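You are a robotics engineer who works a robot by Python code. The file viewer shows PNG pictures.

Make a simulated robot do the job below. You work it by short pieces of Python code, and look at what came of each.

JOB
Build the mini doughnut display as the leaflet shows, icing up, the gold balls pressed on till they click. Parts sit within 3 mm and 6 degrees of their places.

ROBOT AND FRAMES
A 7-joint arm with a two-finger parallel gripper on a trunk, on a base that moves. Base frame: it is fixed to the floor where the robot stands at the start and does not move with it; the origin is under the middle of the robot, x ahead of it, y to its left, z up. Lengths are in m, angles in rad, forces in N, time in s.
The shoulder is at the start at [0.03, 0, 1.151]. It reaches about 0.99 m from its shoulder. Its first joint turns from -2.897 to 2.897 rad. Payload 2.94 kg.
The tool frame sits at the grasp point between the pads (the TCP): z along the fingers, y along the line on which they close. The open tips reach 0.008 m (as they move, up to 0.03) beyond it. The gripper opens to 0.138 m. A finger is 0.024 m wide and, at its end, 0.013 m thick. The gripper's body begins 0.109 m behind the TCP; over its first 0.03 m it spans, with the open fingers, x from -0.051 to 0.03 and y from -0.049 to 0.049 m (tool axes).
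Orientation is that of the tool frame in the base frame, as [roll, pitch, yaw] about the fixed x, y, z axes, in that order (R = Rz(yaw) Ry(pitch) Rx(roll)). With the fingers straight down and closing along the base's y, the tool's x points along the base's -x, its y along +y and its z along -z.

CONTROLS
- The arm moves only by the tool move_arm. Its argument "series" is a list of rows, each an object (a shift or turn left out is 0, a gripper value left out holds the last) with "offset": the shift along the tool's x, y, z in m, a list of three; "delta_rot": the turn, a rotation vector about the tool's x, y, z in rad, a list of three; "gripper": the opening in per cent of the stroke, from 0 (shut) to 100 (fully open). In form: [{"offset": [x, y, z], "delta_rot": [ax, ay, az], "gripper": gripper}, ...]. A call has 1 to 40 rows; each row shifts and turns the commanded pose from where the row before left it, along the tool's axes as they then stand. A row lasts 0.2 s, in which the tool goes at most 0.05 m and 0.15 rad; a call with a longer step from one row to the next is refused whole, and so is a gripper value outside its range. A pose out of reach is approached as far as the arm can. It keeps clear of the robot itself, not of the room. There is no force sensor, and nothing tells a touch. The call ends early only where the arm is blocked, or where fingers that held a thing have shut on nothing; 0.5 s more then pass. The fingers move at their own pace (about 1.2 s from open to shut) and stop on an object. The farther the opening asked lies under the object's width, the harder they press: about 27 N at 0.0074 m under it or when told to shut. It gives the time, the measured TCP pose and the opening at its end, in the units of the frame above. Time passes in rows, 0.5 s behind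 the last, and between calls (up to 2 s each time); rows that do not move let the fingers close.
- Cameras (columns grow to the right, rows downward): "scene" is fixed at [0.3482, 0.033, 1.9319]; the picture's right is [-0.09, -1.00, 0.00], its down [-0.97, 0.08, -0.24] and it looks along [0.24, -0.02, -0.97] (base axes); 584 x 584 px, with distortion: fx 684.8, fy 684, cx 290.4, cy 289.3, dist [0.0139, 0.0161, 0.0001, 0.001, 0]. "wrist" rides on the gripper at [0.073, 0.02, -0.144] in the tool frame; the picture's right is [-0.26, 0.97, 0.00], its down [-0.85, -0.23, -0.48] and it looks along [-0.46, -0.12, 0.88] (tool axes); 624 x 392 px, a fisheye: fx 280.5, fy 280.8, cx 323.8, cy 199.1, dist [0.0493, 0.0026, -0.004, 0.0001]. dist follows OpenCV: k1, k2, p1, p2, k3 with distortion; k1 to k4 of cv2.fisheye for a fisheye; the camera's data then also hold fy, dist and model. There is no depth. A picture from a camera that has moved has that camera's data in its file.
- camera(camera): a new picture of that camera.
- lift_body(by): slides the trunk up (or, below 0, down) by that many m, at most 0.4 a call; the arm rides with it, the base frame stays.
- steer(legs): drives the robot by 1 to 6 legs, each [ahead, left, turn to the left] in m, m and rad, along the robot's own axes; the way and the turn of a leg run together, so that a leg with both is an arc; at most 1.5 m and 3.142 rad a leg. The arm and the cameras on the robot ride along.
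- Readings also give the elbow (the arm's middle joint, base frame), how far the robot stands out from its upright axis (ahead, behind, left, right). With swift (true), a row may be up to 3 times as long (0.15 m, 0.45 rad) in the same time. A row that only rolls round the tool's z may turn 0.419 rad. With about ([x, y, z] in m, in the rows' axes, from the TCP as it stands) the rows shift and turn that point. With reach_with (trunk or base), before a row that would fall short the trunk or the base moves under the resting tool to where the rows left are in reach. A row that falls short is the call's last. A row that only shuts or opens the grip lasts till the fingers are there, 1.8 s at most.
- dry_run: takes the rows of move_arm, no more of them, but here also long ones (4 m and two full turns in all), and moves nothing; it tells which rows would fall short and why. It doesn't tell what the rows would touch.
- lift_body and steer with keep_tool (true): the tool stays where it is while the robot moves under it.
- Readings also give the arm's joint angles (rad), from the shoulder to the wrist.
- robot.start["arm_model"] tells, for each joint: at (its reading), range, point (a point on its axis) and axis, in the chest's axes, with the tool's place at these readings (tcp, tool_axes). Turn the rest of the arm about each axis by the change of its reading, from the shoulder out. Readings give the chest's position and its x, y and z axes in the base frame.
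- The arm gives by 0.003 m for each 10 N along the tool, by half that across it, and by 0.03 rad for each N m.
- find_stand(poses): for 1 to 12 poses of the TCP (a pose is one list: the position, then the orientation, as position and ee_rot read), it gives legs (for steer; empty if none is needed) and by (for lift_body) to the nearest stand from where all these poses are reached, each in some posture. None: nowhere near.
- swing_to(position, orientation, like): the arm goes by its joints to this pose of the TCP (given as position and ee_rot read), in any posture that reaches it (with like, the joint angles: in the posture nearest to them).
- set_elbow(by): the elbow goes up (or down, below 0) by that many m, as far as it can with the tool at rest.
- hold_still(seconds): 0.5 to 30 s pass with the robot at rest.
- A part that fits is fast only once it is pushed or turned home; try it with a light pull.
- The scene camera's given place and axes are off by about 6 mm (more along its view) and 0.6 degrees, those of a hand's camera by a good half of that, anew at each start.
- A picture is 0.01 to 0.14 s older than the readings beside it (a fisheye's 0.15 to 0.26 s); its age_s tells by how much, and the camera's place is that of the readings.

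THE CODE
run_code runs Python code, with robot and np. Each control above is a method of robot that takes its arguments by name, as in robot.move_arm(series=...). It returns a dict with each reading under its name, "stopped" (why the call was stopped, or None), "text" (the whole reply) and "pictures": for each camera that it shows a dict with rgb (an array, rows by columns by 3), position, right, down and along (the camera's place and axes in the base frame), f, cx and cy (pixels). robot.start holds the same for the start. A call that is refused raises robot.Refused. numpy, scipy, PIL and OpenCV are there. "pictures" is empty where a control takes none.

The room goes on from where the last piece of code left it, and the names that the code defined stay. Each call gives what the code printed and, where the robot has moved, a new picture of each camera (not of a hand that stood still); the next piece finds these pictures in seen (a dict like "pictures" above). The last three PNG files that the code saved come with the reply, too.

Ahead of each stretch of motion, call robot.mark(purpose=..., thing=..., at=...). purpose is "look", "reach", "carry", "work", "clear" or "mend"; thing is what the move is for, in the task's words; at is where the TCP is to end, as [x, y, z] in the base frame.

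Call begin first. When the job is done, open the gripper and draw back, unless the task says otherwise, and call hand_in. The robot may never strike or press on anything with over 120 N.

Request:
begin()

```text
The code runs in /workdir/runs/start0.
time: 0.0
position: [0.3507, -0.1854, 1.2126]
ee_rot: [3.14, 0.0, -3.141]
gripper_width: 0.1379
joint angles: [0.084, -0.042, -0.431, 1.787, -0.017, 1.393, -0.511]
elbow: [0.0446, -0.0161, 1.512]
trunk travel left (down, up): [-0.371, 0.082]
robot x, y, heading: [0.0023, 0.0016, -0.0]
stands out: [0.401, 0.283, 0.283, 0.283]
chest position: [-0.0, -0.0002, 1.1513]
chest axes: [[1.0, 0.0, 0.0], [0.0, 1.0, 0.0], [0.0, 0.0, 1.0]]
at 0 s; pictures: scene, wrist
```

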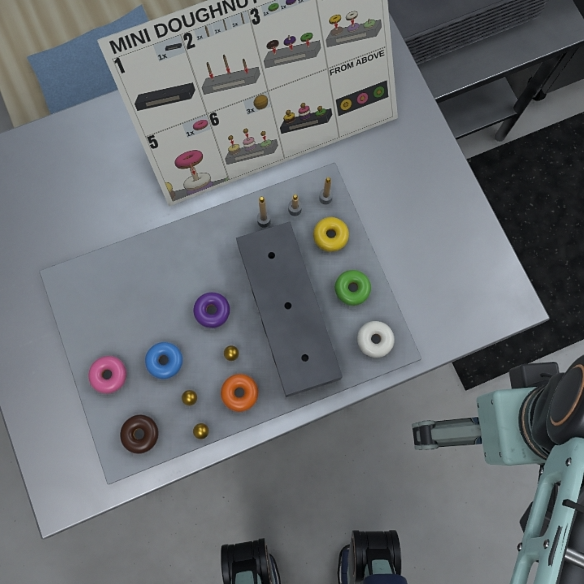

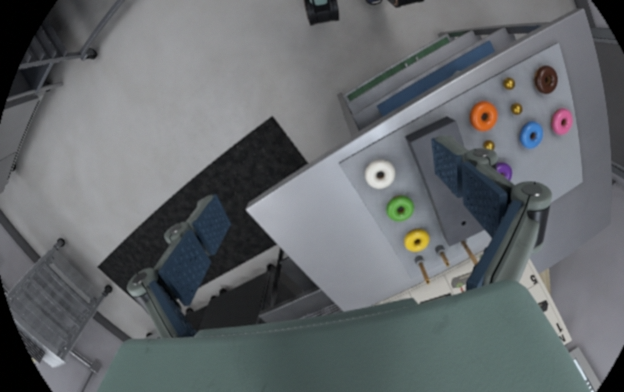

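```python
import cv2, os
from PIL import Image
S=robot.start
print({k:v for k,v in S.items() if k not in('pictures','text')})
for k,p in S['pictures'].items(): print(k,{a:b for a,b in p.items() if a!='rgb'})
sc=S['pictures']['scene']
def crop(rgb,x0,y0,x1,y1,s,name):
    im=Image.fromarray(rgb).crop((x0,y0,x1,y1)).resize((int((x1-x0)*s),int((y1-y0)*s)),Image.LANCZOS); im.save(name)
crop(sc['rgb'],90,0,410,215,4,'leaf.png')
crop(sc['rgb'],220,160,420,410,5,'base.png')
print(os.getcwd(), os.listdir('.'))
```

```text
{'stopped': None, 'time': 0.0, 'position': [0.3507, -0.1854, 1.2126], 'ee_rot': [3.14, 0.0, -3.141], 'gripper_width': 0.1379, 'joint angles': [0.084, -0.042, -0.431, 1.787, -0.017, 1.393, -0.511], 'elbow': [0.0446, -0.0161, 1.512], 'trunk travel left (down, up)': [-0.371, 0.082], 'robot x, y, heading': [0.0023, 0.0016, -0.0], 'stands out': [0.401, 0.283, 0.283, 0.283], 'chest position': [-0.0, -0.0002, 1.1513], 'chest axes': [[1.0, 0.0, 0.0], [0.0, 1.0, 0.0], [0.0, 0.0, 1.0]], 'arm_model': {'at': [0.08412, -0.04189, -0.43057, 1.78722, -0.01763, 1.39277, -0.51121], 'range': [[-2.86234, 2.86234], [-1.46608, 2.05949], [-2.56563, 2.56563], [0.03491, 2.56563], [-2.86234, 2.86234], [-2.00713, 2.00713], [-3.00197, 3.00197]], 'point': [[0.03, 0.0, -0.14], [0.03, 0.0, 0.0], [0.0255, 0.0004, 0.1079], [0.0447, -0.0156, 0.361], [0.1458, -0.073, 0.3748], [0.3501, -0.1876, 0.3326], [0.3501, -0.1876, 0.2626]], 'axis': [[0.0, 0.0, -1.0], [0.0841, 0.9965, 0.0], [-0.0417, 0.0035, 0.9991], [0.4919, 0.8705, 0.0175], [0.8583, -0.4815, -0.1773], [0.4893, 0.8721, 0.0001], [-0.0001, 0.0002, -1.0]], 'slides': [False, False, False, False, False, False, False], 'tcp': [0.3501, -0.1875, 0.0606], 'tool_axes': [[-1.0, 0.0, 0.0001], [0.0, 1.0, 0.0002], [-0.0001, 0.0002, -1.0]]}}
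scene {'position': array([0.3482, 0.033 , 1.9319]), 'right': array([-0.0868, -0.9962,  0.    ]), 'down': array([-0.9679,  0.0843, -0.2369]), 'along': array([ 0.236 , -0.0206, -0.9715]), 'f': 684.8, 'cx': 290.4, 'cy': 289.3, 'fy': 684.0, 'dist': array([0.0139, 0.0161, 0.0001, 0.001 , 0.    ]), 'model': 'radial', 'age_s': 0.105}
wrist {'position': array([ 0.2764, -0.1679,  1.356 ]), 'right': array([ 2.624e-01,  9.650e-01, -4.000e-04]), 'down': array([ 0.8486, -0.2306,  0.4761]), 'along': array([ 0.4593, -0.1252, -0.8795]), 'f': 280.5, 'cx': 323.8, 'cy': 199.1, 'fy': 280.8, 'dist': array([ 0.0493,  0.0026, -0.004 ,  0.0001]), 'model': 'fisheye', 'age_s': 0.22}
/workdir/runs/start0 ['now.json', '.link', 'leaf.png', '.new', 'base.png', '.mark', '.shown', 'printed.txt', 'pics']
at 0 s; pictures: leaf.png, base.png
```

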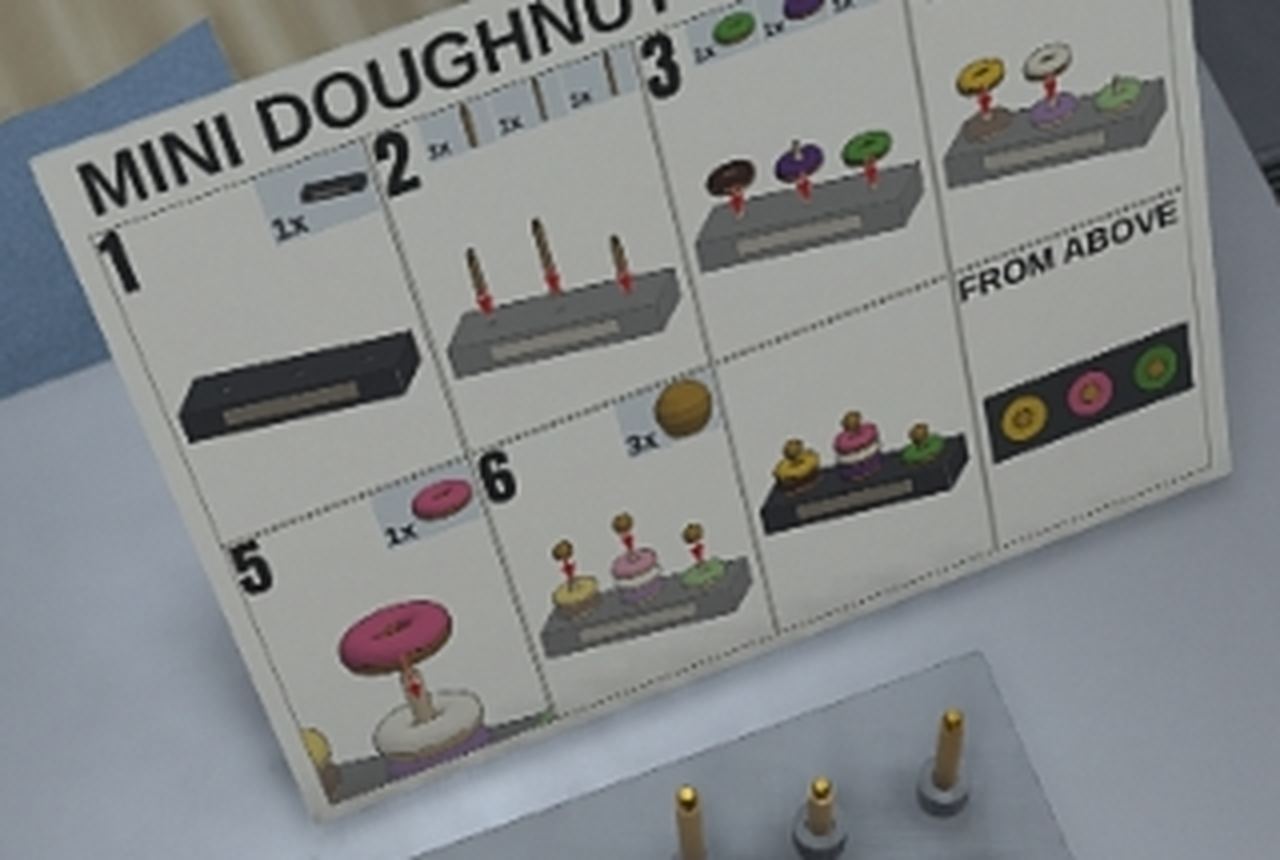

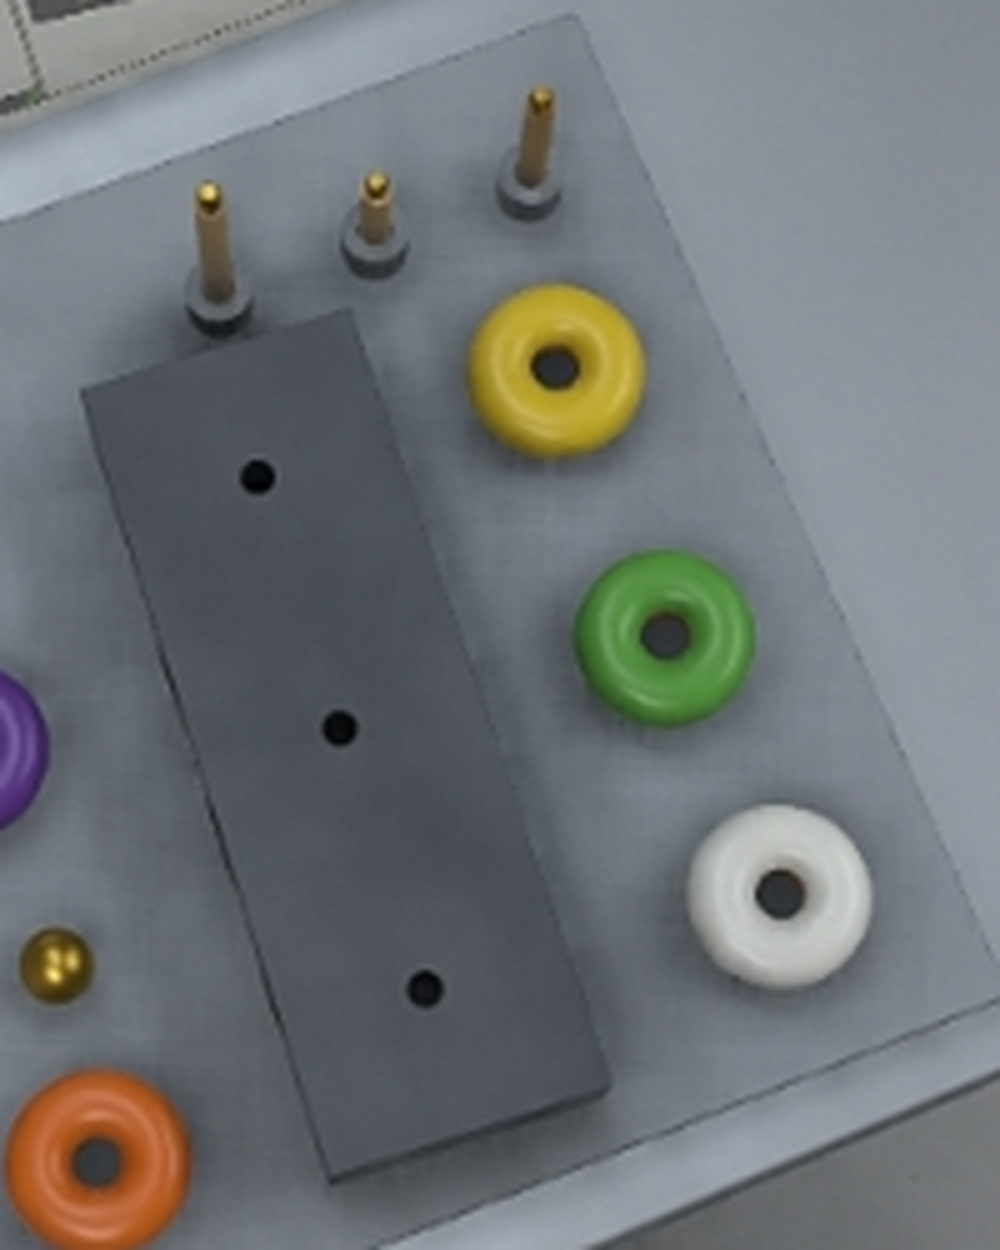

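```python
def grab(cam,n=1):
    ps=[robot.camera(camera=cam)['pictures'][cam] for i in range(n)]
    p=dict(ps[-1]); p['rgbf']=np.mean([q['rgb'].astype(float) for q in ps],0); p['rgb']=np.clip(p['rgbf']+.5,0,255).astype(np.uint8)
    return p
sc0=grab('scene',10); wr0=grab('wrist',10)
print({a:b for a,b in wr0.items() if a[:3]!='rgb'})
crop(wr0['rgb'],330,30,624,330,4,'w.png')
crop(sc0['rgb'],220,160,360,410,6,'base.png')
crop(sc0['rgb'],170,0,410,130,6,'leaf.png')
```

```text
{'position': array([ 0.2764, -0.1679,  1.356 ]), 'right': array([ 2.624e-01,  9.650e-01, -4.000e-04]), 'down': array([ 0.8486, -0.2306,  0.4761]), 'along': array([ 0.4593, -0.1252, -0.8795]), 'f': 280.5, 'cx': 323.8, 'cy': 199.1, 'fy': 280.8, 'dist': array([ 0.0493,  0.0026, -0.004 ,  0.0001]), 'model': 'fisheye', 'age_s': 0.22}
at 0 s; pictures: w.png, base.png, leaf.png
```

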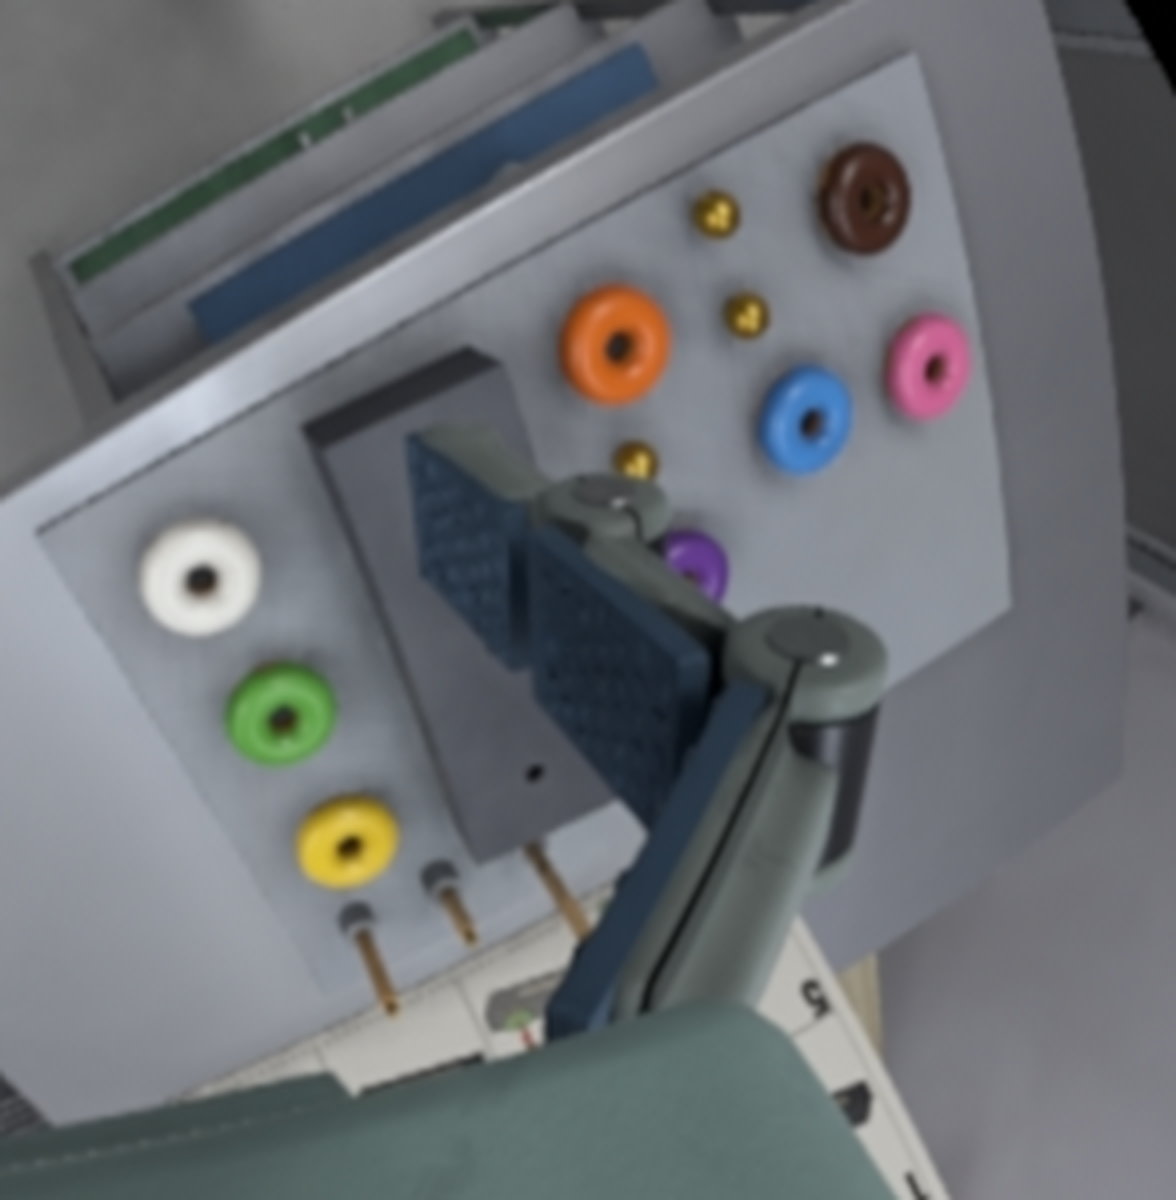

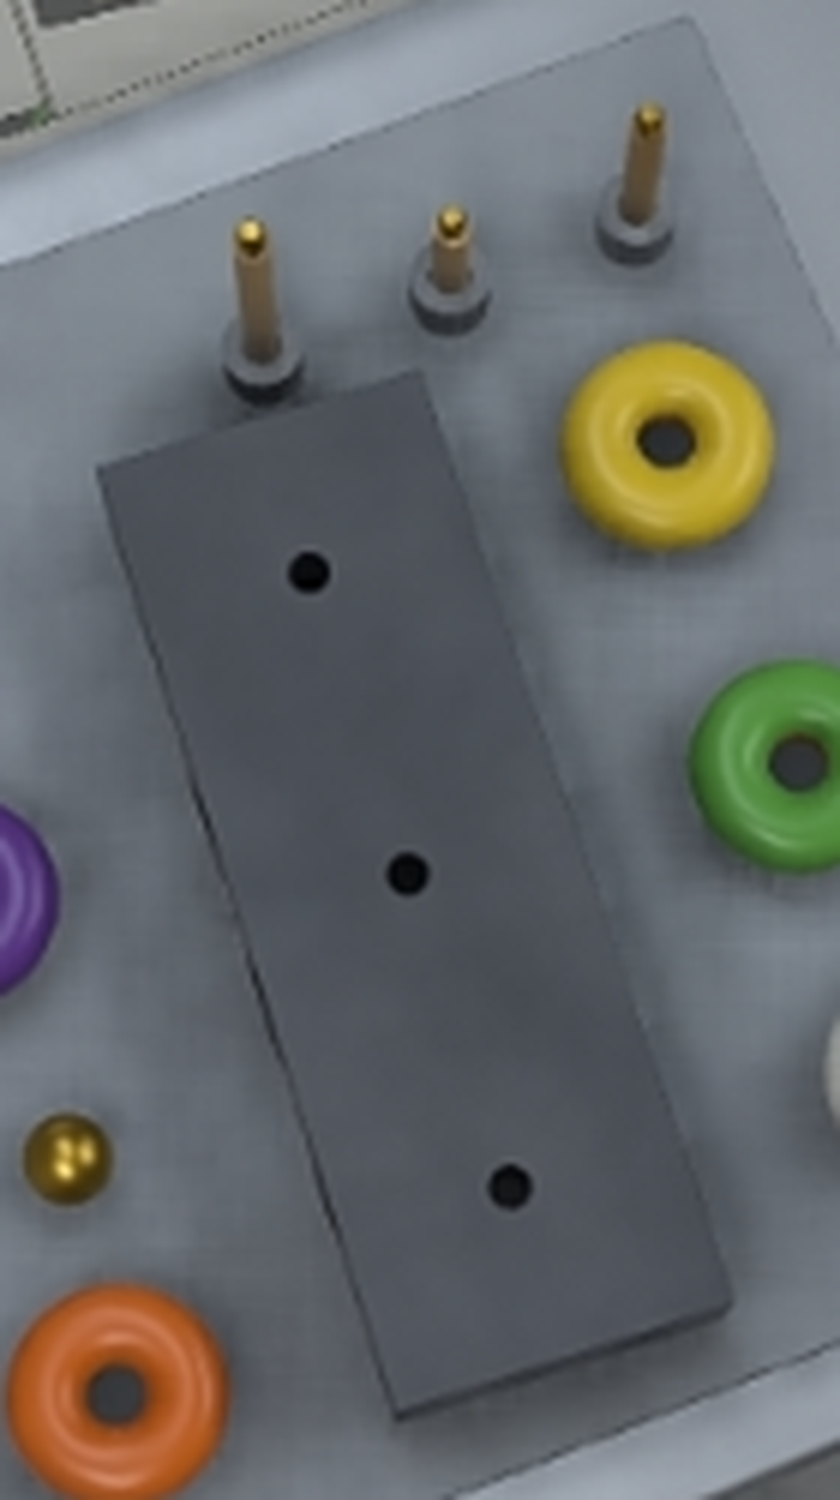

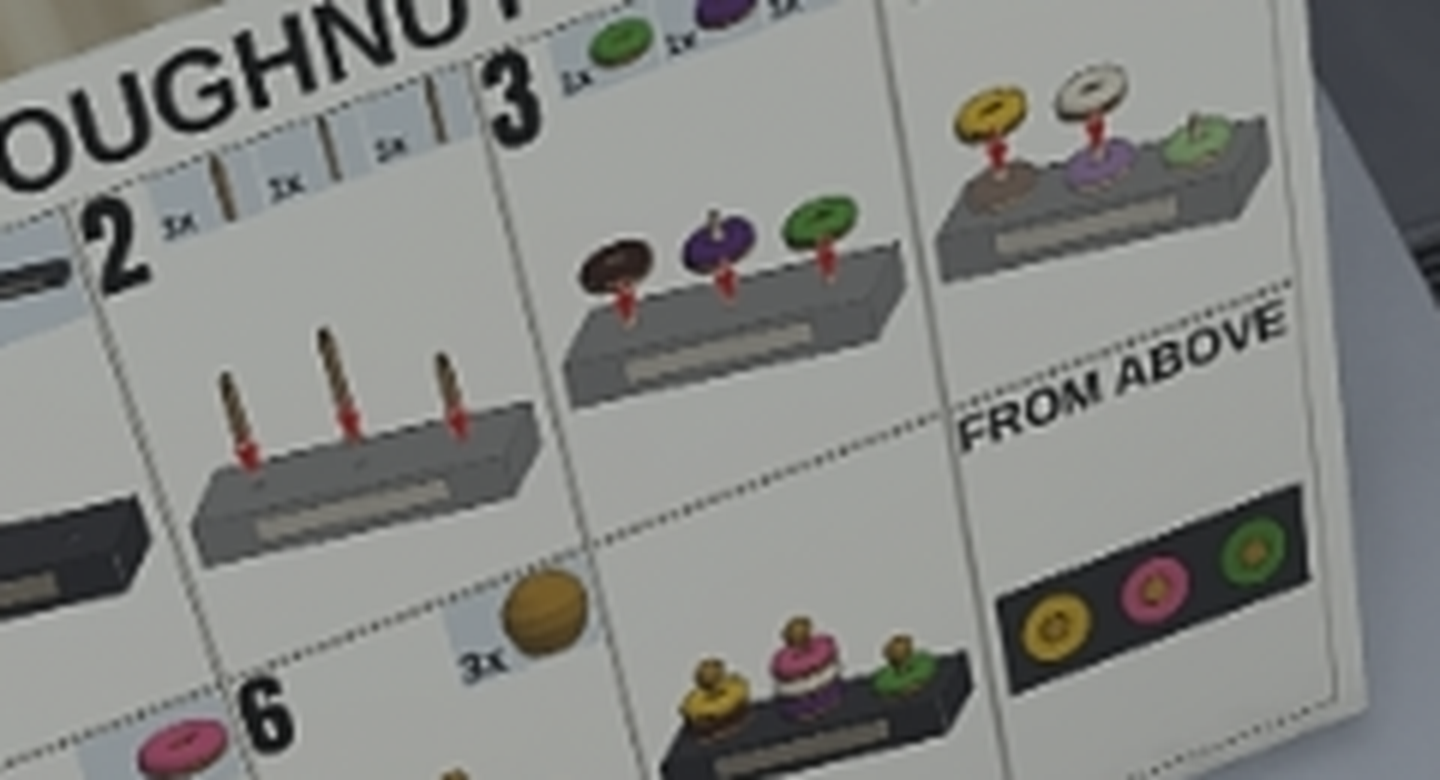

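```python
from scipy.spatial.transform import Rotation as Ro
from scipy.optimize import least_squares
np.set_printoptions(precision=4,suppress=True,linewidth=160)
def Kof(p): return np.array([[p['f'],0,p['cx']],[0,p['fy'],p['cy']],[0,0,1.]])
def Rof(p):
    M=np.array([p['right'],p['down'],p['along']]).T
    u,s,vt=np.linalg.svd(M); return u@vt
def camray(p,uv):
    uv=np.array(uv,float).reshape(-1,1,2)
    if p['model']=='fisheye':
        x=(uv[:,0,0]-p['cx'])/p['f']; y=(uv[:,0,1]-p['cy'])/p['fy']; td=np.hypot(x,y); k=p['dist']; t=td.copy()
        for i in range(30): t=td/(1+k[0]*t**2+k[1]*t**4+k[2]*t**6+k[3]*t**8)
        s=np.sin(t)/np.maximum(td,1e-12)
        return np.c_[x*s,y*s,np.cos(t)]
    n=cv2.undistortPoints(uv,Kof(p),np.array(p['dist'])).reshape(-1,2)
    d=np.c_[n,np.ones(len(n))]; return d/np.linalg.norm(d,axis=1)[:,None]
def ray(p,uv): return camray(p,uv)@Rof(p).T
def camproj(p,X):
    X=np.atleast_2d(X); k=p['dist']
    if p['model']=='fisheye':
        r=np.hypot(X[:,0],X[:,1]); t=np.arctan2(r,X[:,2]); td=t*(1+k[0]*t**2+k[1]*t**4+k[2]*t**6+k[3]*t**8)
        s=td/np.maximum(r,1e-12); x=X[:,0]*s;y=X[:,1]*s
    else:
        a=X[:,0]/X[:,2];b=X[:,1]/X[:,2];r2=a*a+b*b;g=1+k[0]*r2+k[1]*r2**2+k[4]*r2**3
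        x=a*g+2*k[2]*a*b+k[3]*(r2+2*a*a); y=b*g+k[2]*(r2+2*b*b)+2*k[3]*a*b
    return np.c_[p['f']*x+p['cx'],p['fy']*y+p['cy']]
def proj(p,X): return camproj(p,(np.atleast_2d(X)-p['position'])@Rof(p))
def onz(p,uv,z):
    d=ray(p,uv); t=(z-p['position'][2])/d[:,2]; return p['position']+d*t[:,None]
def tri(obs):
    A=np.zeros((3,3));b=np.zeros(3)
    for p,uv in obs:
        d=ray(p,uv)[0];M=np.eye(3)-np.outer(d,d);A+=M;b+=M@p['position']
    X=np.linalg.solve(A,b)
    return X,[np.linalg.norm(np.cross(X-p['position'],ray(p,uv)[0])) for p,uv in obs]
def cw(x,y): return (330+x/4-.5,30+y/4-.5)
def cs(x,y): return (220+x/5-.5,160+y/5-.5)
pairs={'white':(cs(780,895),cw(200,578)),'green':(cs(665,637),cw(282,715)),'yellow':(cs(556,370),cw(348,842)),
'orange':(cs(98,1160),cw(616,345)),'holefar':(cs(258,477),cw(535,773)),'pmed':(cs(541,98),cw(392,1010)),'pshort':(cs(377,183),cw(471,938)),
'bc_nr':(cs(610,1083),cw(325,447)),'bc_nl':(cs(330,1177),cw(500,364)),'bc_fr':(cs(352,309),cw(479,863)),
'brown':((138.7,433.5),cw(864,198)),'pink':((107,374),cw(928,367)),'blue':((163.5,359.5),cw(805,420)),
'b1':((231,352.8),cw(636,463)),'b2':((189.5,397.3),cw(747,315)),'b3':((200.5,431),cw(716,214)),
'mat_nr':((421,359.5),cw(37,532)),'mat_nl':((107.5,483),cw(916,52)),'mat_fl':((40,270),cw(1012,606))}
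for k,(a,b) in pairs.items():
    X,e=tri([(sc0,a),(wr0,b)]); print(k,X,np.round(e,4))
```

```text
white [ 0.5191 -0.1186  0.8427] [0.0009 0.0009]
green [ 0.6055 -0.0898  0.8502] [0.0013 0.0013]
yellow [ 0.6976 -0.063   0.8554] [0.0015 0.0015]
orange [0.4473 0.1069 0.8552] [0.0062 0.0062]
holefar [0.6591 0.0387 0.8862] [0.0029 0.0029]
pmed [ 0.764  -0.0612  0.9284] [0.0009 0.0009]
pshort [ 0.7481 -0.0073  0.9058] [0.0023 0.0023]
bc_nr [ 0.4583 -0.0537  0.8711] [0.0038 0.0038]
bc_nl [0.436  0.0345 0.8763] [0.0041 0.0041]
bc_fr [0.7128 0.0045 0.8855] [0.0034 0.0034]
brown [0.3944 0.2633 0.8609] [0.008 0.008]
pink [0.4904 0.3094 0.8633] [0.0072 0.0072]
blue [0.5066 0.2217 0.86  ] [0.0066 0.0066]
b1 [0.5102 0.1155 0.8555] [0.0052 0.0052]
b2 [0.444  0.1837 0.8595] [0.0067 0.0067]
b3 [0.3913 0.1693 0.8576] [0.0067 0.0067]
mat_nr [ 0.4826 -0.1924  0.8194] [0.0001 0.0001]
mat_nl [0.3242 0.3134 0.8541] [0.0092 0.0092]
mat_fl [0.6696 0.417  0.856 ] [0.0085 0.0085]
at 0 s; pictures: none, as the robot has not moved
```

```python
def corr(p,e):
    q=dict(p); R=Rof(p); q['position']=p['position']+R@e[:3]; R2=R@Ro.from_rotvec(e[3:6]).as_matrix()
    q['right'],q['down'],q['along']=R2.T; return q
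grp={'white':'d','green':'d','yellow':'d','orange':'d','brown':'d','pink':'d','blue':'d','holefar':'t','bc_nr':'t','bc_nl':'t','bc_fr':'t','b1':'b','b2':'b','b3':'b','mat_nr':'m','mat_nl':'m','mat_fl':'m','pmed':'pm','pshort':'ps'}
gs=sorted(set(grp.values())); ks=list(pairs)
x0=np.r_[np.zeros(12),[0.86]*len(gs),np.concatenate([tri([(sc0,pairs[k][0]),(wr0,pairs[k][1])])[0][:2] for k in ks])]
def res(x):
    a=corr(sc0,x[:6]);b=corr(wr0,x[6:12]);r=[x[:3]/[.005,.005,.008],x[3:6]/.008,x[6:9]/.003,x[9:12]/.005]
    for i,k in enumerate(ks):
        X=np.r_[x[12+len(gs)+2*i:][:2],x[12+gs.index(grp[k])]]
        r+=[(proj(a,X)[0]-pairs[k][0])/.5,(proj(b,X)[0]-pairs[k][1])/.5]
    return np.concatenate(r)
o=least_squares(res,x0); x=o.x; sd=np.sqrt(np.diag(np.linalg.inv(o.jac.T@o.jac)))
print(x[:12],sd[:12]); print({g:(round(x[12+i],4),round(sd[12+i],4)) for i,g in enumerate(gs)}); print(np.std(o.fun))
for i,k in enumerate(ks): print(k,x[12+len(gs)+2*i:][:2],o.fun[12+4*i:][:4])
scc=corr(sc0,x[:6]); zt=x[12+gs.index('m')]
print('table',onz(scc,[(42,538),(549,320)],zt),'leaf',onz(scc,[(170,207),(398,118)],zt))
print('wheels',onz(scc,[(245,541),(375,531)],0.08))
print('holes',onz(scc,[cs(258,477),cs(340,728),cs(426,988)],x[12+gs.index('t')]))
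print('stands',onz(scc,[cs(219,298),cs(375,240),cs(529,184)],zt+.015))
poses=[[0.77,-0.06,0.93,np.pi,0,np.pi],[0.73,0.04,1.02,np.pi,0,np.pi],[0.77,-0.06,1.02,np.pi,0,np.pi],[0.39,0.26,0.86,np.pi,0,np.pi],[0.49,0.31,0.86,np.pi,0,np.pi],[0.39,0.17,0.86,np.pi,0,np.pi]]
print(robot.find_stand(poses=poses))
```

```text
[ 0.0026  0.0028 -0.0048 -0.0085  0.004  -0.0098  0.0011  0.0006  0.0008 -0.0002 -0.0018  0.0034] [0.0043 0.0043 0.0074 0.005  0.0048 0.0044 0.0029 0.0029 0.0029 0.0036 0.004  0.0041]
{'b': (np.float64(0.8786), np.float64(0.0087)), 'd': (np.float64(0.8785), np.float64(0.0088)), 'm': (np.float64(0.8688), np.float64(0.0093)), 'pm': (np.float64(0.9442), np.float64(0.008)), 'ps': (np.float64(0.9228), np.float64(0.0084)), 't': (np.float64(0.9048), np.float64(0.0083))}
0.39879721469664525
white [ 0.5025 -0.1214] [ 0.0868 -0.3436  0.0301 -0.4503]
green [ 0.5875 -0.0937] [ 0.0209 -0.0478  0.0151 -0.0698]
yellow [ 0.6787 -0.0674] [0.0937 0.0087 0.1355 0.0154]
orange [0.4365 0.096 ] [-0.2675  0.3679 -0.3287  0.4702]
holefar [0.6428 0.0314] [-0.064  -0.3116 -0.196  -0.4992]
pmed [ 0.7462 -0.065 ] [ 0.4065 -0.2521  0.5042 -0.4422]
pshort [ 0.7302 -0.0128] [-0.0056  0.0043 -0.0069  0.007 ]
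bc_nr [ 0.445  -0.0601] [-0.5026  0.6593 -0.4724  0.8205]
bc_nl [0.4245 0.025 ] [ 0.6282 -0.6453  0.703  -0.797 ]
bc_fr [ 0.6951 -0.0019] [-0.5166  0.5085 -0.598   0.8086]
brown [0.3858 0.2504] [0.1917 0.0576 0.3494 0.0718]
pink [0.4796 0.2966] [ 0.0302 -0.3854  0.0057 -0.5544]
blue [0.4949 0.2093] [0.0409 0.0655 0.0834 0.095 ]
b1 [0.4972 0.1046] [0.103  0.0231 0.1585 0.0346]
b2 [0.4339 0.172 ] [-0.1824 -0.0377 -0.2976 -0.0508]
b3 [0.3824 0.1574] [ 0.1779 -0.3232  0.2476 -0.42  ]
mat_nr [ 0.4651 -0.1901] [0.1162 0.1932 0.1796 0.2226]
mat_nl [0.3173 0.3009] [-0.0449  0.1621 -0.0998  0.2337]
mat_fl [0.6557 0.4033] [-0.2603  0.4107 -0.4988  0.6234]
table [[ 0.2476  0.3974  0.8688]
 [ 0.5122 -0.3994  0.8688]] leaf [[ 0.7474  0.1913  0.8688]
 [ 0.8779 -0.201   0.8688]]
wheels [[ 0.127   0.153   0.08  ]
 [ 0.1251 -0.181   0.08  ]]
holes [[ 0.6425  0.0313  0.9048]
 [ 0.5604  0.0119  0.9048]
 [ 0.4783 -0.0078  0.9048]]
stands [[ 0.7096  0.0396  0.8838]
 [ 0.7256 -0.0123  0.8838]
 [ 0.741  -0.0639  0.8838]]
{'stopped': None, 'text': 'legs: [[0.15, -0.225, 0.0]]\nby: 0.0', 'legs': [[0.15, -0.225, 0.0]], 'by': 0.0, 'pictures': {}}
at 0 s; pictures: scene, wrist
```

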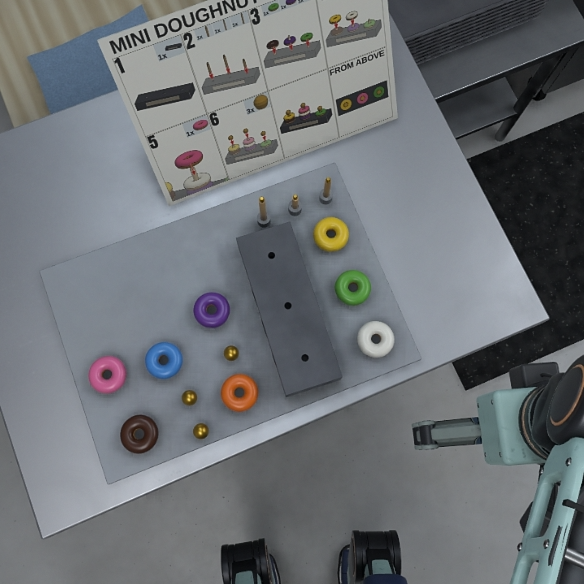

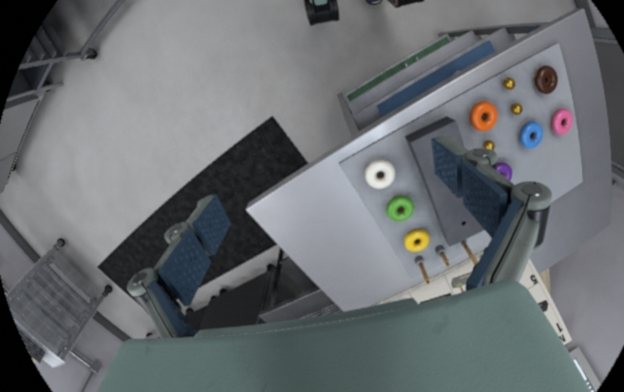

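```python
def Rdown(yaw,tilt=0.):
    # yaw 0: camera on the robot's side, fingers close along y
    return Ro.from_euler('z',yaw).as_matrix()@Ro.from_euler('y',-tilt).as_matrix()@np.diag([-1.,1,-1])
def eul(R): return Ro.from_matrix(R).as_euler('xyz')
def Rr(e): return Ro.from_euler('xyz',e).as_matrix()
def mkrows(p0,R0,poses):
    rows=[]
    for p,R,g in poses:
        r={'offset':[float(v) for v in R0.T@(p-p0)],'delta_rot':[float(v) for v in Ro.from_matrix(R0.T@R).as_rotvec()]}
        if g is not None: r['gripper']=float(g)
        rows.append(r);p0,R0=p,R
    return rows
p0=np.array(S['position']);R0=Rr(S['ee_rot'])
for P in ([0.745,-0.064,1.02],[0.745,-0.064,.94],[0.71,0.04,1.02],[0.71,0.04,.96],[0.68,0.04,.96],[0.65,0.04,.96]):
    print(P,robot.dry_run(series=mkrows(p0,R0,[(np.array(P),Rdown(0.3),None)]))['text'])
for ps in ([[0.745,-0.064,1.02],[0.745,-0.064,.94],[0.71,0.04,1.02],[0.386,0.25,.9],[0.48,0.3,.9],[0.382,0.157,.9]],):
    print(robot.find_stand(poses=[list(p)+list(eul(Rdown(.3))) for p in ps])['text'])
r=robot.camera(camera='scene'); print(r['text'])
crop(sc0['rgb'],180,340,584,584,3,'a.png')
crop(wr0['rgb'],230,0,624,220,3,'w.png')
```

```text
[0.745, -0.064, 1.02] would fall short: row 1 (row 1: the arm is stretched; short by 0.024 m and 0.017 rad; no clear posture reaches the last pose from here; it does with the base 0.1 m ahead and 0.0 to the left; it does with the tool turned by [0.157, -0.506, 0.0] rad about the base axes; with reach_with the robot looks for a place from which the rows are in reach)
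[0.745, -0.064, 0.94] would fall short: row 1 (row 1: the arm is stretched; short by 0.009 m and 0.0 rad; no clear posture reaches the last pose from here; it does with the base 0.1 m ahead and 0.0 to the left; it does with the tool turned by [0.07, -0.244, 0.0] rad about the base axes; with reach_with the robot looks for a place from which the rows are in reach)
[0.71, 0.04, 1.02] every row is in reach
[0.71, 0.04, 0.96] every row is in reach
[0.68, 0.04, 0.96] every row is in reach
[0.65, 0.04, 0.96] every row is in reach
legs: [[0.15, -0.225, 0.0]]
by: 0.0
taken
at 0 s; pictures: scene, wrist, a.png, w.png
```

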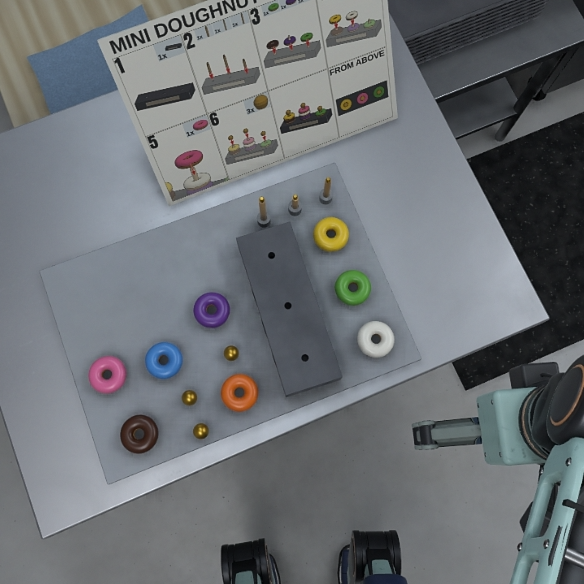

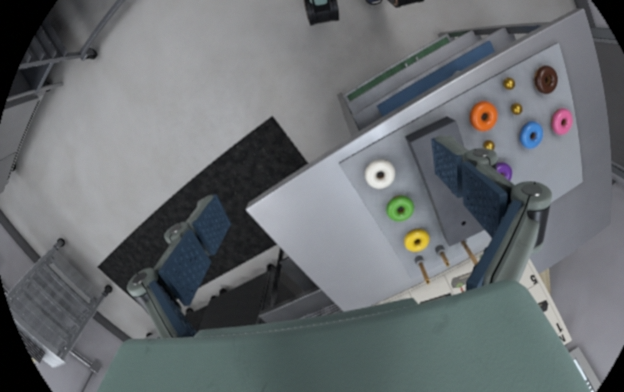

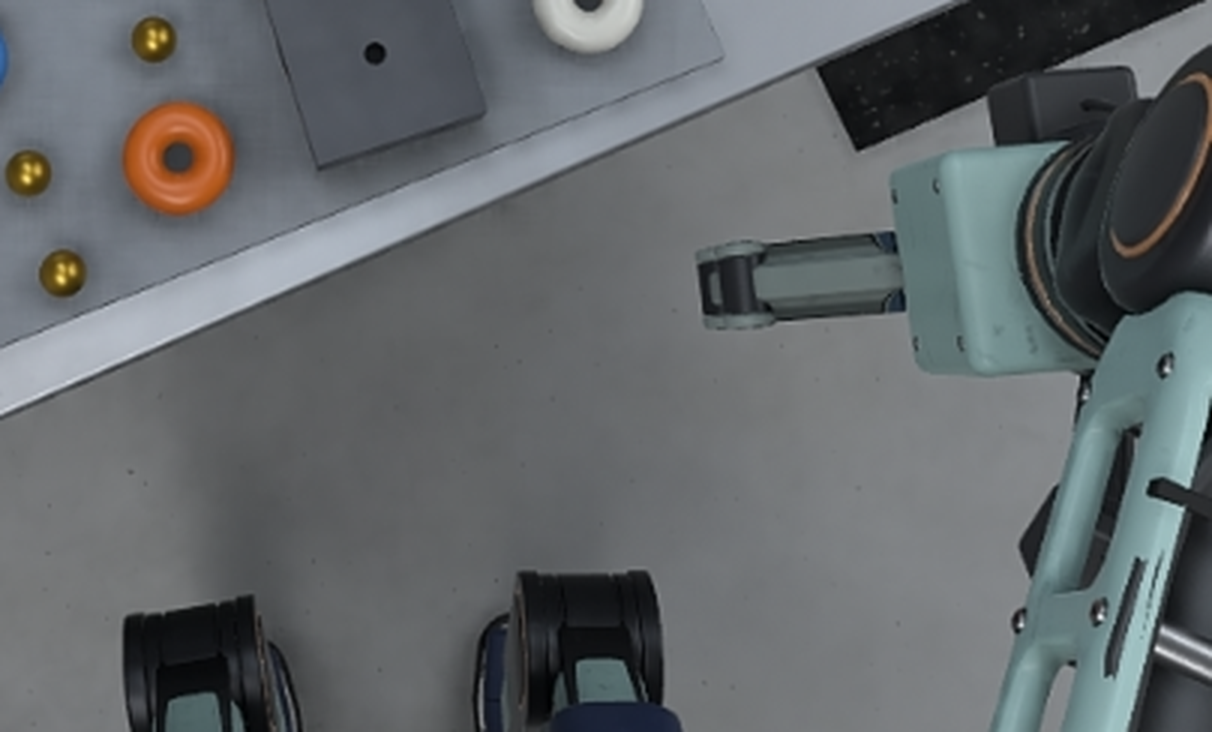

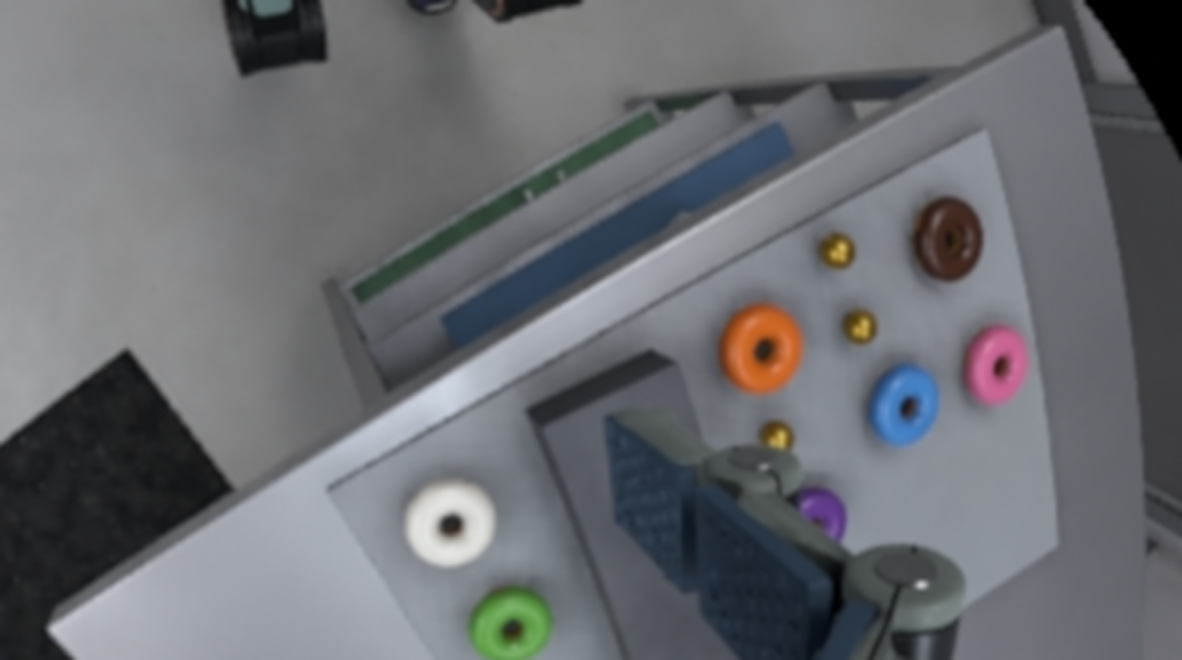

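```python
robot.mark(purpose='reach',thing='posts',at=[0.48,-0.20,1.21])
r=robot.steer(legs=[[0.07,-0.14,0.3]]); print(r['text'])
wr1=grab('wrist',6); sc1=grab('scene',6)
print({a:b for a,b in wr1.items() if a[:3]!='rgb'})
last=r
```

```text
time: 2.0
position: [0.4789, -0.2022, 1.2116]
ee_rot: [3.14, 0.0, -2.841]
gripper_width: 0.1379
joint angles: [0.084, -0.042, -0.431, 1.787, -0.017, 1.393, -0.511]
elbow: [0.1362, -0.1282, 1.5136]
trunk travel left (down, up): [-0.371, 0.082]
robot x, y, heading: [0.0909, -0.1259, 0.297]
stands out: [0.401, 0.283, 0.283, 0.283]
chest position: [0.0892, -0.1269, 1.1522]
chest axes: [[0.9551, 0.2961, 0.0001], [-0.2961, 0.9551, -0.0001], [-0.0002, 0.0, 1.0]]
{'position': array([ 0.4034, -0.2057,  1.3565]), 'right': array([-0.0358,  0.9994,  0.0003]), 'down': array([0.879 , 0.0313, 0.4758]), 'along': array([ 0.4755,  0.0173, -0.8796]), 'f': 280.5, 'cx': 323.8, 'cy': 199.1, 'fy': 280.8, 'dist': array([ 0.0493,  0.0026, -0.004 ,  0.0001]), 'model': 'fisheye', 'age_s': 0.225}
at 2 s; pictures: scene, wrist
```

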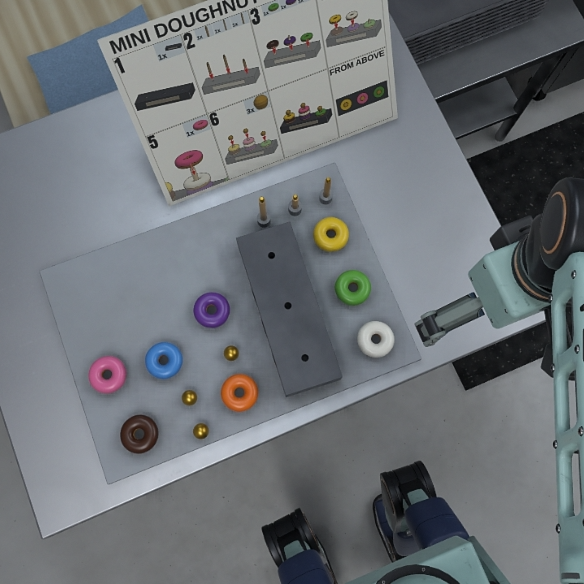

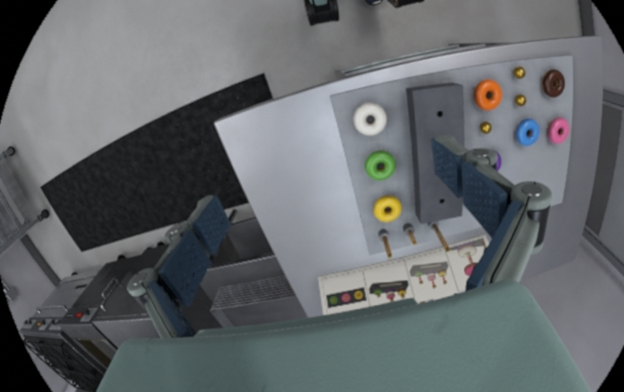

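```python
crop(wr1['rgb'],340,60,520,270,6,'w.png')
crop(wr1['rgb'],310,230,500,330,7,'a.png')
g=np.clip((sc0['rgbf']-40)*3,0,255).astype(np.uint8)
crop(g,235,260,295,390,10,'base.png')
```

```text
at 2 s; pictures: w.png, a.png, base.png
```

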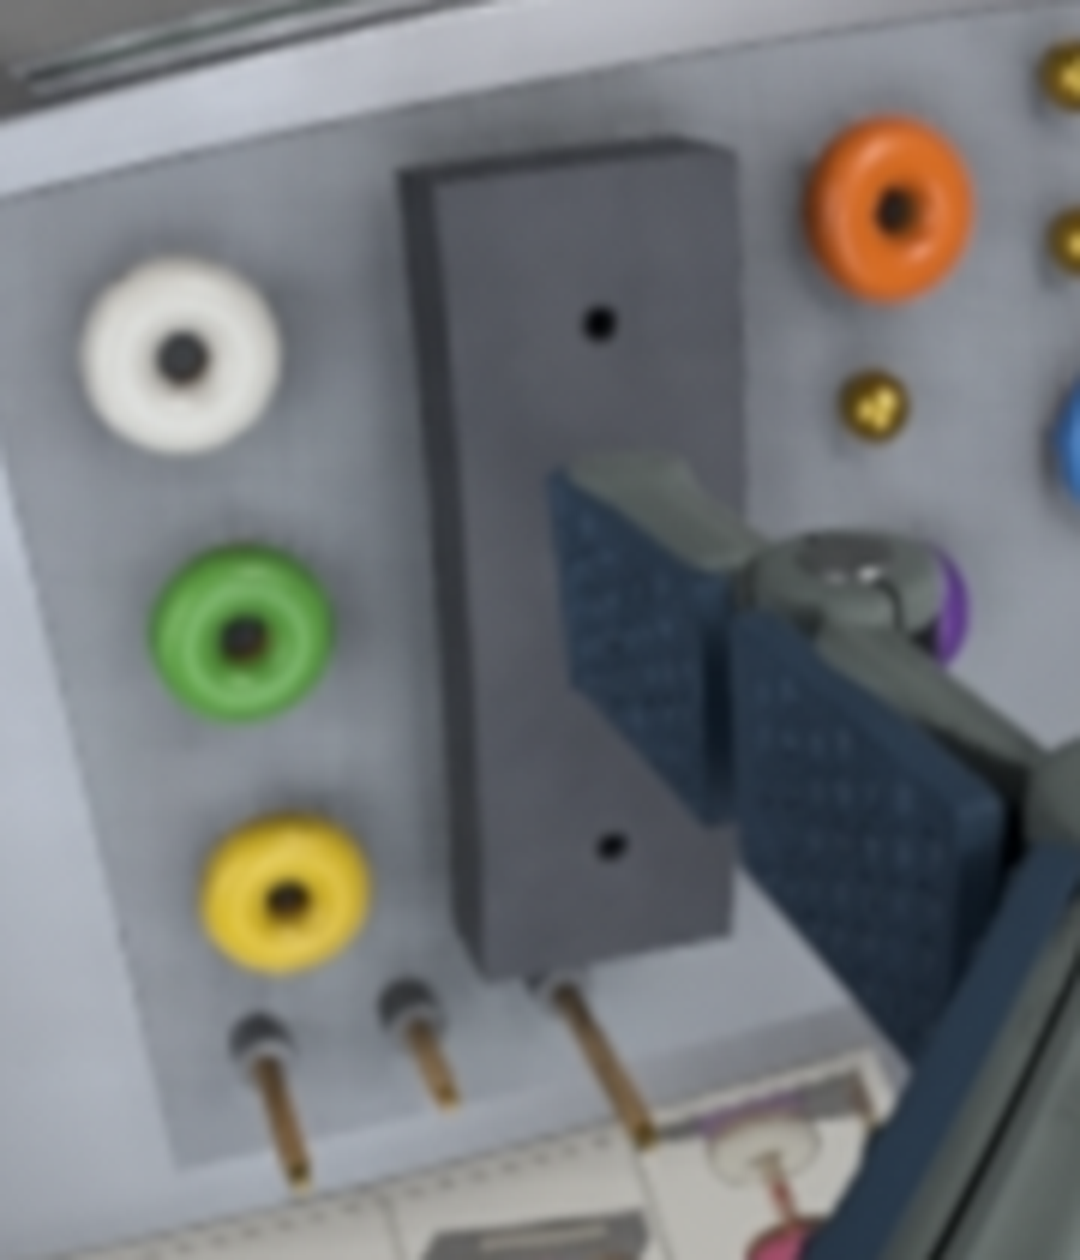

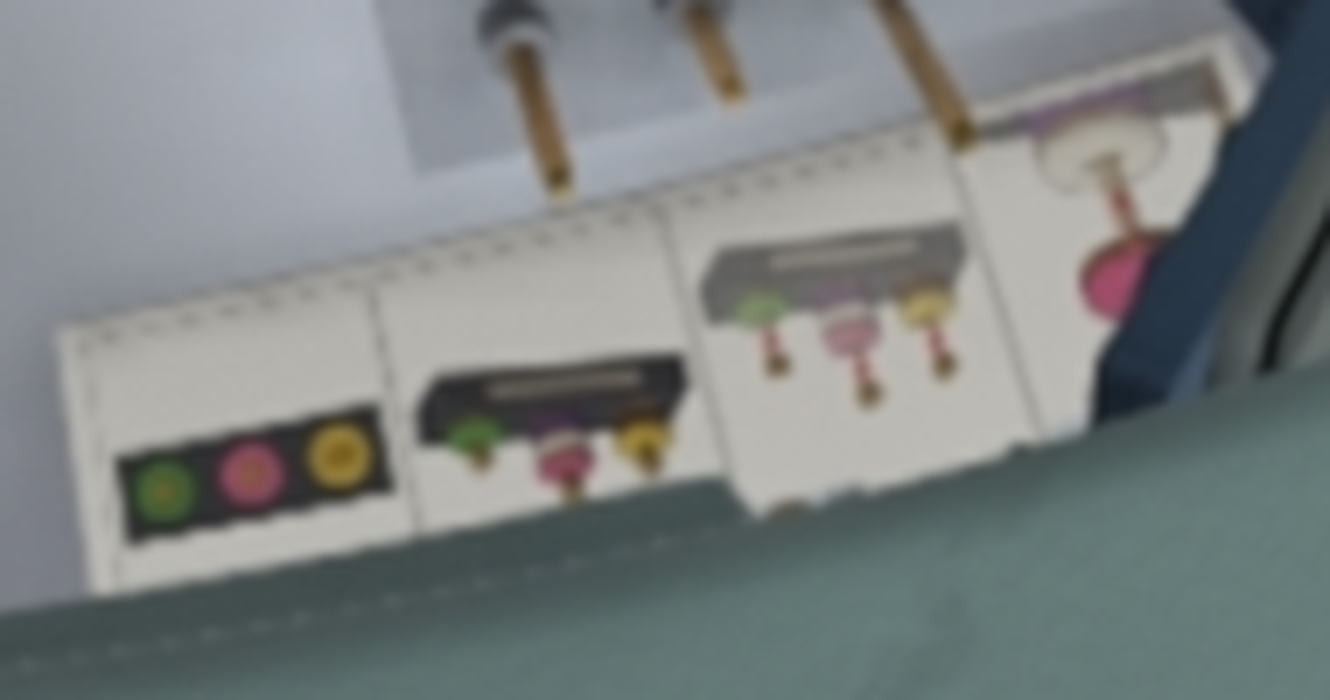

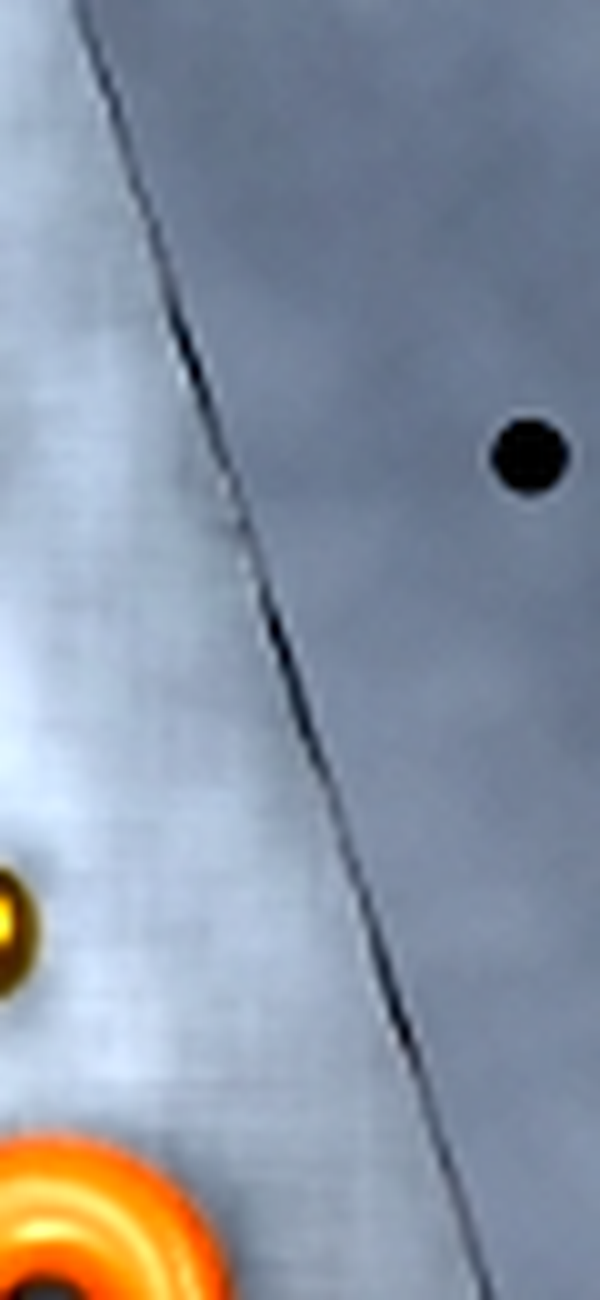

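```python
from scipy.spatial.transform import Slerp
CAM=np.array([0.073,0.02,-0.144])
Rtc=np.mean([Rr(S['ee_rot']).T@Rof(wr0),Rr(last['ee_rot']).T@Rof(wr1)],0); print(Rtc.T)
AM=S['arm_model']
def fk(r):
    T=np.eye(4)
    for q,a,pt,ax in zip(r['joint angles'],AM['at'],AM['point'],AM['axis']):
        R=Ro.from_rotvec(np.array(ax)/np.linalg.norm(ax)*(q-a)).as_matrix(); M=np.eye(4);M[:3,:3]=R;M[:3,3]=np.array(pt)-R@pt;T=T@M
    C=np.array(r['chest axes']).T
    return np.array(r['chest position'])+C@(T[:3,:3]@AM['tcp']+T[:3,3]), C@T[:3,:3]@np.array(AM['tool_axes']).T
cmdP=np.array([0.479,-0.2026,1.2123]); cmdR=Rr(last['ee_rot']); cmdG=100.
LOG=[dict(r=S,w=wr0,s=sc0,cP=None,cR=None),dict(r=last,w=wr1,s=sc1,cP=cmdP.copy(),cR=cmdR.copy())]
def pct(w): return float(np.clip(w/0.138*100,0,100))
def curve(pts,rad=0.04):
    pts=[np.array(p,float) for p in pts]; out=[pts[0]]
    rads=rad if hasattr(rad,'__len__') else [rad]*len(pts)
    for i in range(1,len(pts)-1):
        a,b,c=pts[i-1:i+2]; la=np.linalg.norm(b-a); lc=np.linalg.norm(c-b)
        ra=min(rads[i-1],la*(.5 if i>1 else .9)); rc=min(rads[i-1],lc*(.5 if i<len(pts)-2 else .9))
        A=b+(a-b)/la*ra;C=b+(c-b)/lc*rc
        for t in np.linspace(0,1,15): out.append((1-t)**2*A+2*t*(1-t)*b+t*t*C)
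    out.append(pts[-1]); return np.array(out)
def plan(pts,R1=None,g=None,v=0.04,rad=0.04,p0=None,R0=None,g0=None,rs=(0,1),gsn=(0,1),nmin=1,acc=0.015):
    p0=cmdP if p0 is None else p0; R0=cmdR if R0 is None else R0; R1=R0 if R1 is None else R1; g0=cmdG if g0 is None else g0
    c=curve([p0]+list(pts),rad); s=np.r_[0,np.cumsum(np.linalg.norm(np.diff(c,axis=0),axis=1))]; L=s[-1]
    rv=Ro.from_matrix(R0.T@R1).as_rotvec(); ang=np.linalg.norm(rv); n=nmin
    while True:
        w=np.minimum(np.minimum(np.arange(1,n+1)-.3,np.arange(n,0,-1)-.3)*acc,v)
        if w.sum()>=L and ang*w.max()/w.sum()/(rs[1]-rs[0])<0.145: break
        n+=1
    u=np.cumsum(w)/w.sum(); out=[]
    for t in u:
        p=np.array([np.interp(t*L,s,c[:,k]) for k in range(3)])
        a=np.clip((t-rs[0])/(rs[1]-rs[0]),0,1)
        out.append((p,R0@Ro.from_rotvec(rv*a).as_matrix(),g if (g is not None and t>=gsn[0]) else None))
    return out
def run(poses,n=5,**kw):
    global cmdP,cmdR,cmdG,last
    r=robot.move_arm(series=mkrows(cmdP,cmdR,poses),**kw); last=r
    cmdP,cmdR=poses[-1][0].copy(),poses[-1][1].copy()
    for p in poses:
        if p[2] is not None: cmdG=p[2]
    if r['stopped']: print('STOPPED',r['stopped'],r['text'])
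    if n: snap(n)
    else: print('t',r['time'],'cmd',cmdP,'read-cmd',(np.array(r['position'])-cmdP)*1e3,'w',r['gripper_width'])
    return r
def snap(n=5):
    r=last
    s=grab('scene',3); w=grab('wrist',n); LOG.append(dict(r=r,w=w,s=s,cP=cmdP.copy(),cR=cmdR.copy()))
    Rw=Rof(w)@Rtc.T
    print('#',len(LOG)-1,'t',r['time'],'cmd',cmdP,'w',r['gripper_width'],'q',r['joint angles'],'chest',r['chest position'])
    print('  mm: read',(np.array(r['position'])-cmdP)*1e3,'cam',(w['position']-Rw@CAM-cmdP)*1e3,'fk',(fk(r)[0]-cmdP)*1e3)
    print('  mrad: read',Ro.from_matrix(Rr(r['ee_rot'])@cmdR.T).as_rotvec()*1e3,'cam',Ro.from_matrix(Rw@cmdR.T).as_rotvec()*1e3)
YAW=0.28
ps=plan([[0.60,-0.06,1.10]],Rdown(YAW),pct(0.032))
print(robot.dry_run(series=mkrows(cmdP,cmdR,ps))['text'])
robot.mark(purpose='reach',thing='tall post',at=[0.60,-0.06,1.10])
r=run(ps)
Image.fromarray(LOG[-1]['w']['rgb']).resize((1560,980),Image.LANCZOS).save('w.png')
```

```text
[[-0.2623  0.965   0.0016]
 [-0.8487 -0.23   -0.4763]
 [-0.4593 -0.1263  0.8793]]
every row is in reach
# 2 t 4.0 cmd [ 0.6  -0.06  1.1 ] w 0.0316 q [-0.047, 0.351, -0.288, 1.644, 0.106, 1.164, -0.25] chest [0.0894, -0.1273, 1.1522]
  mm: read [ 1.2 -1.7 -2.1] cam [ 0.1893 -0.5224 -2.6511] fk [ 0.5885  0.0555 -0.786 ]
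  mrad: read [-0.5693 -0.1648  3.5927] cam [0.8266 2.0134 4.0463]
at 4 s; pictures: scene, wrist, w.png
```

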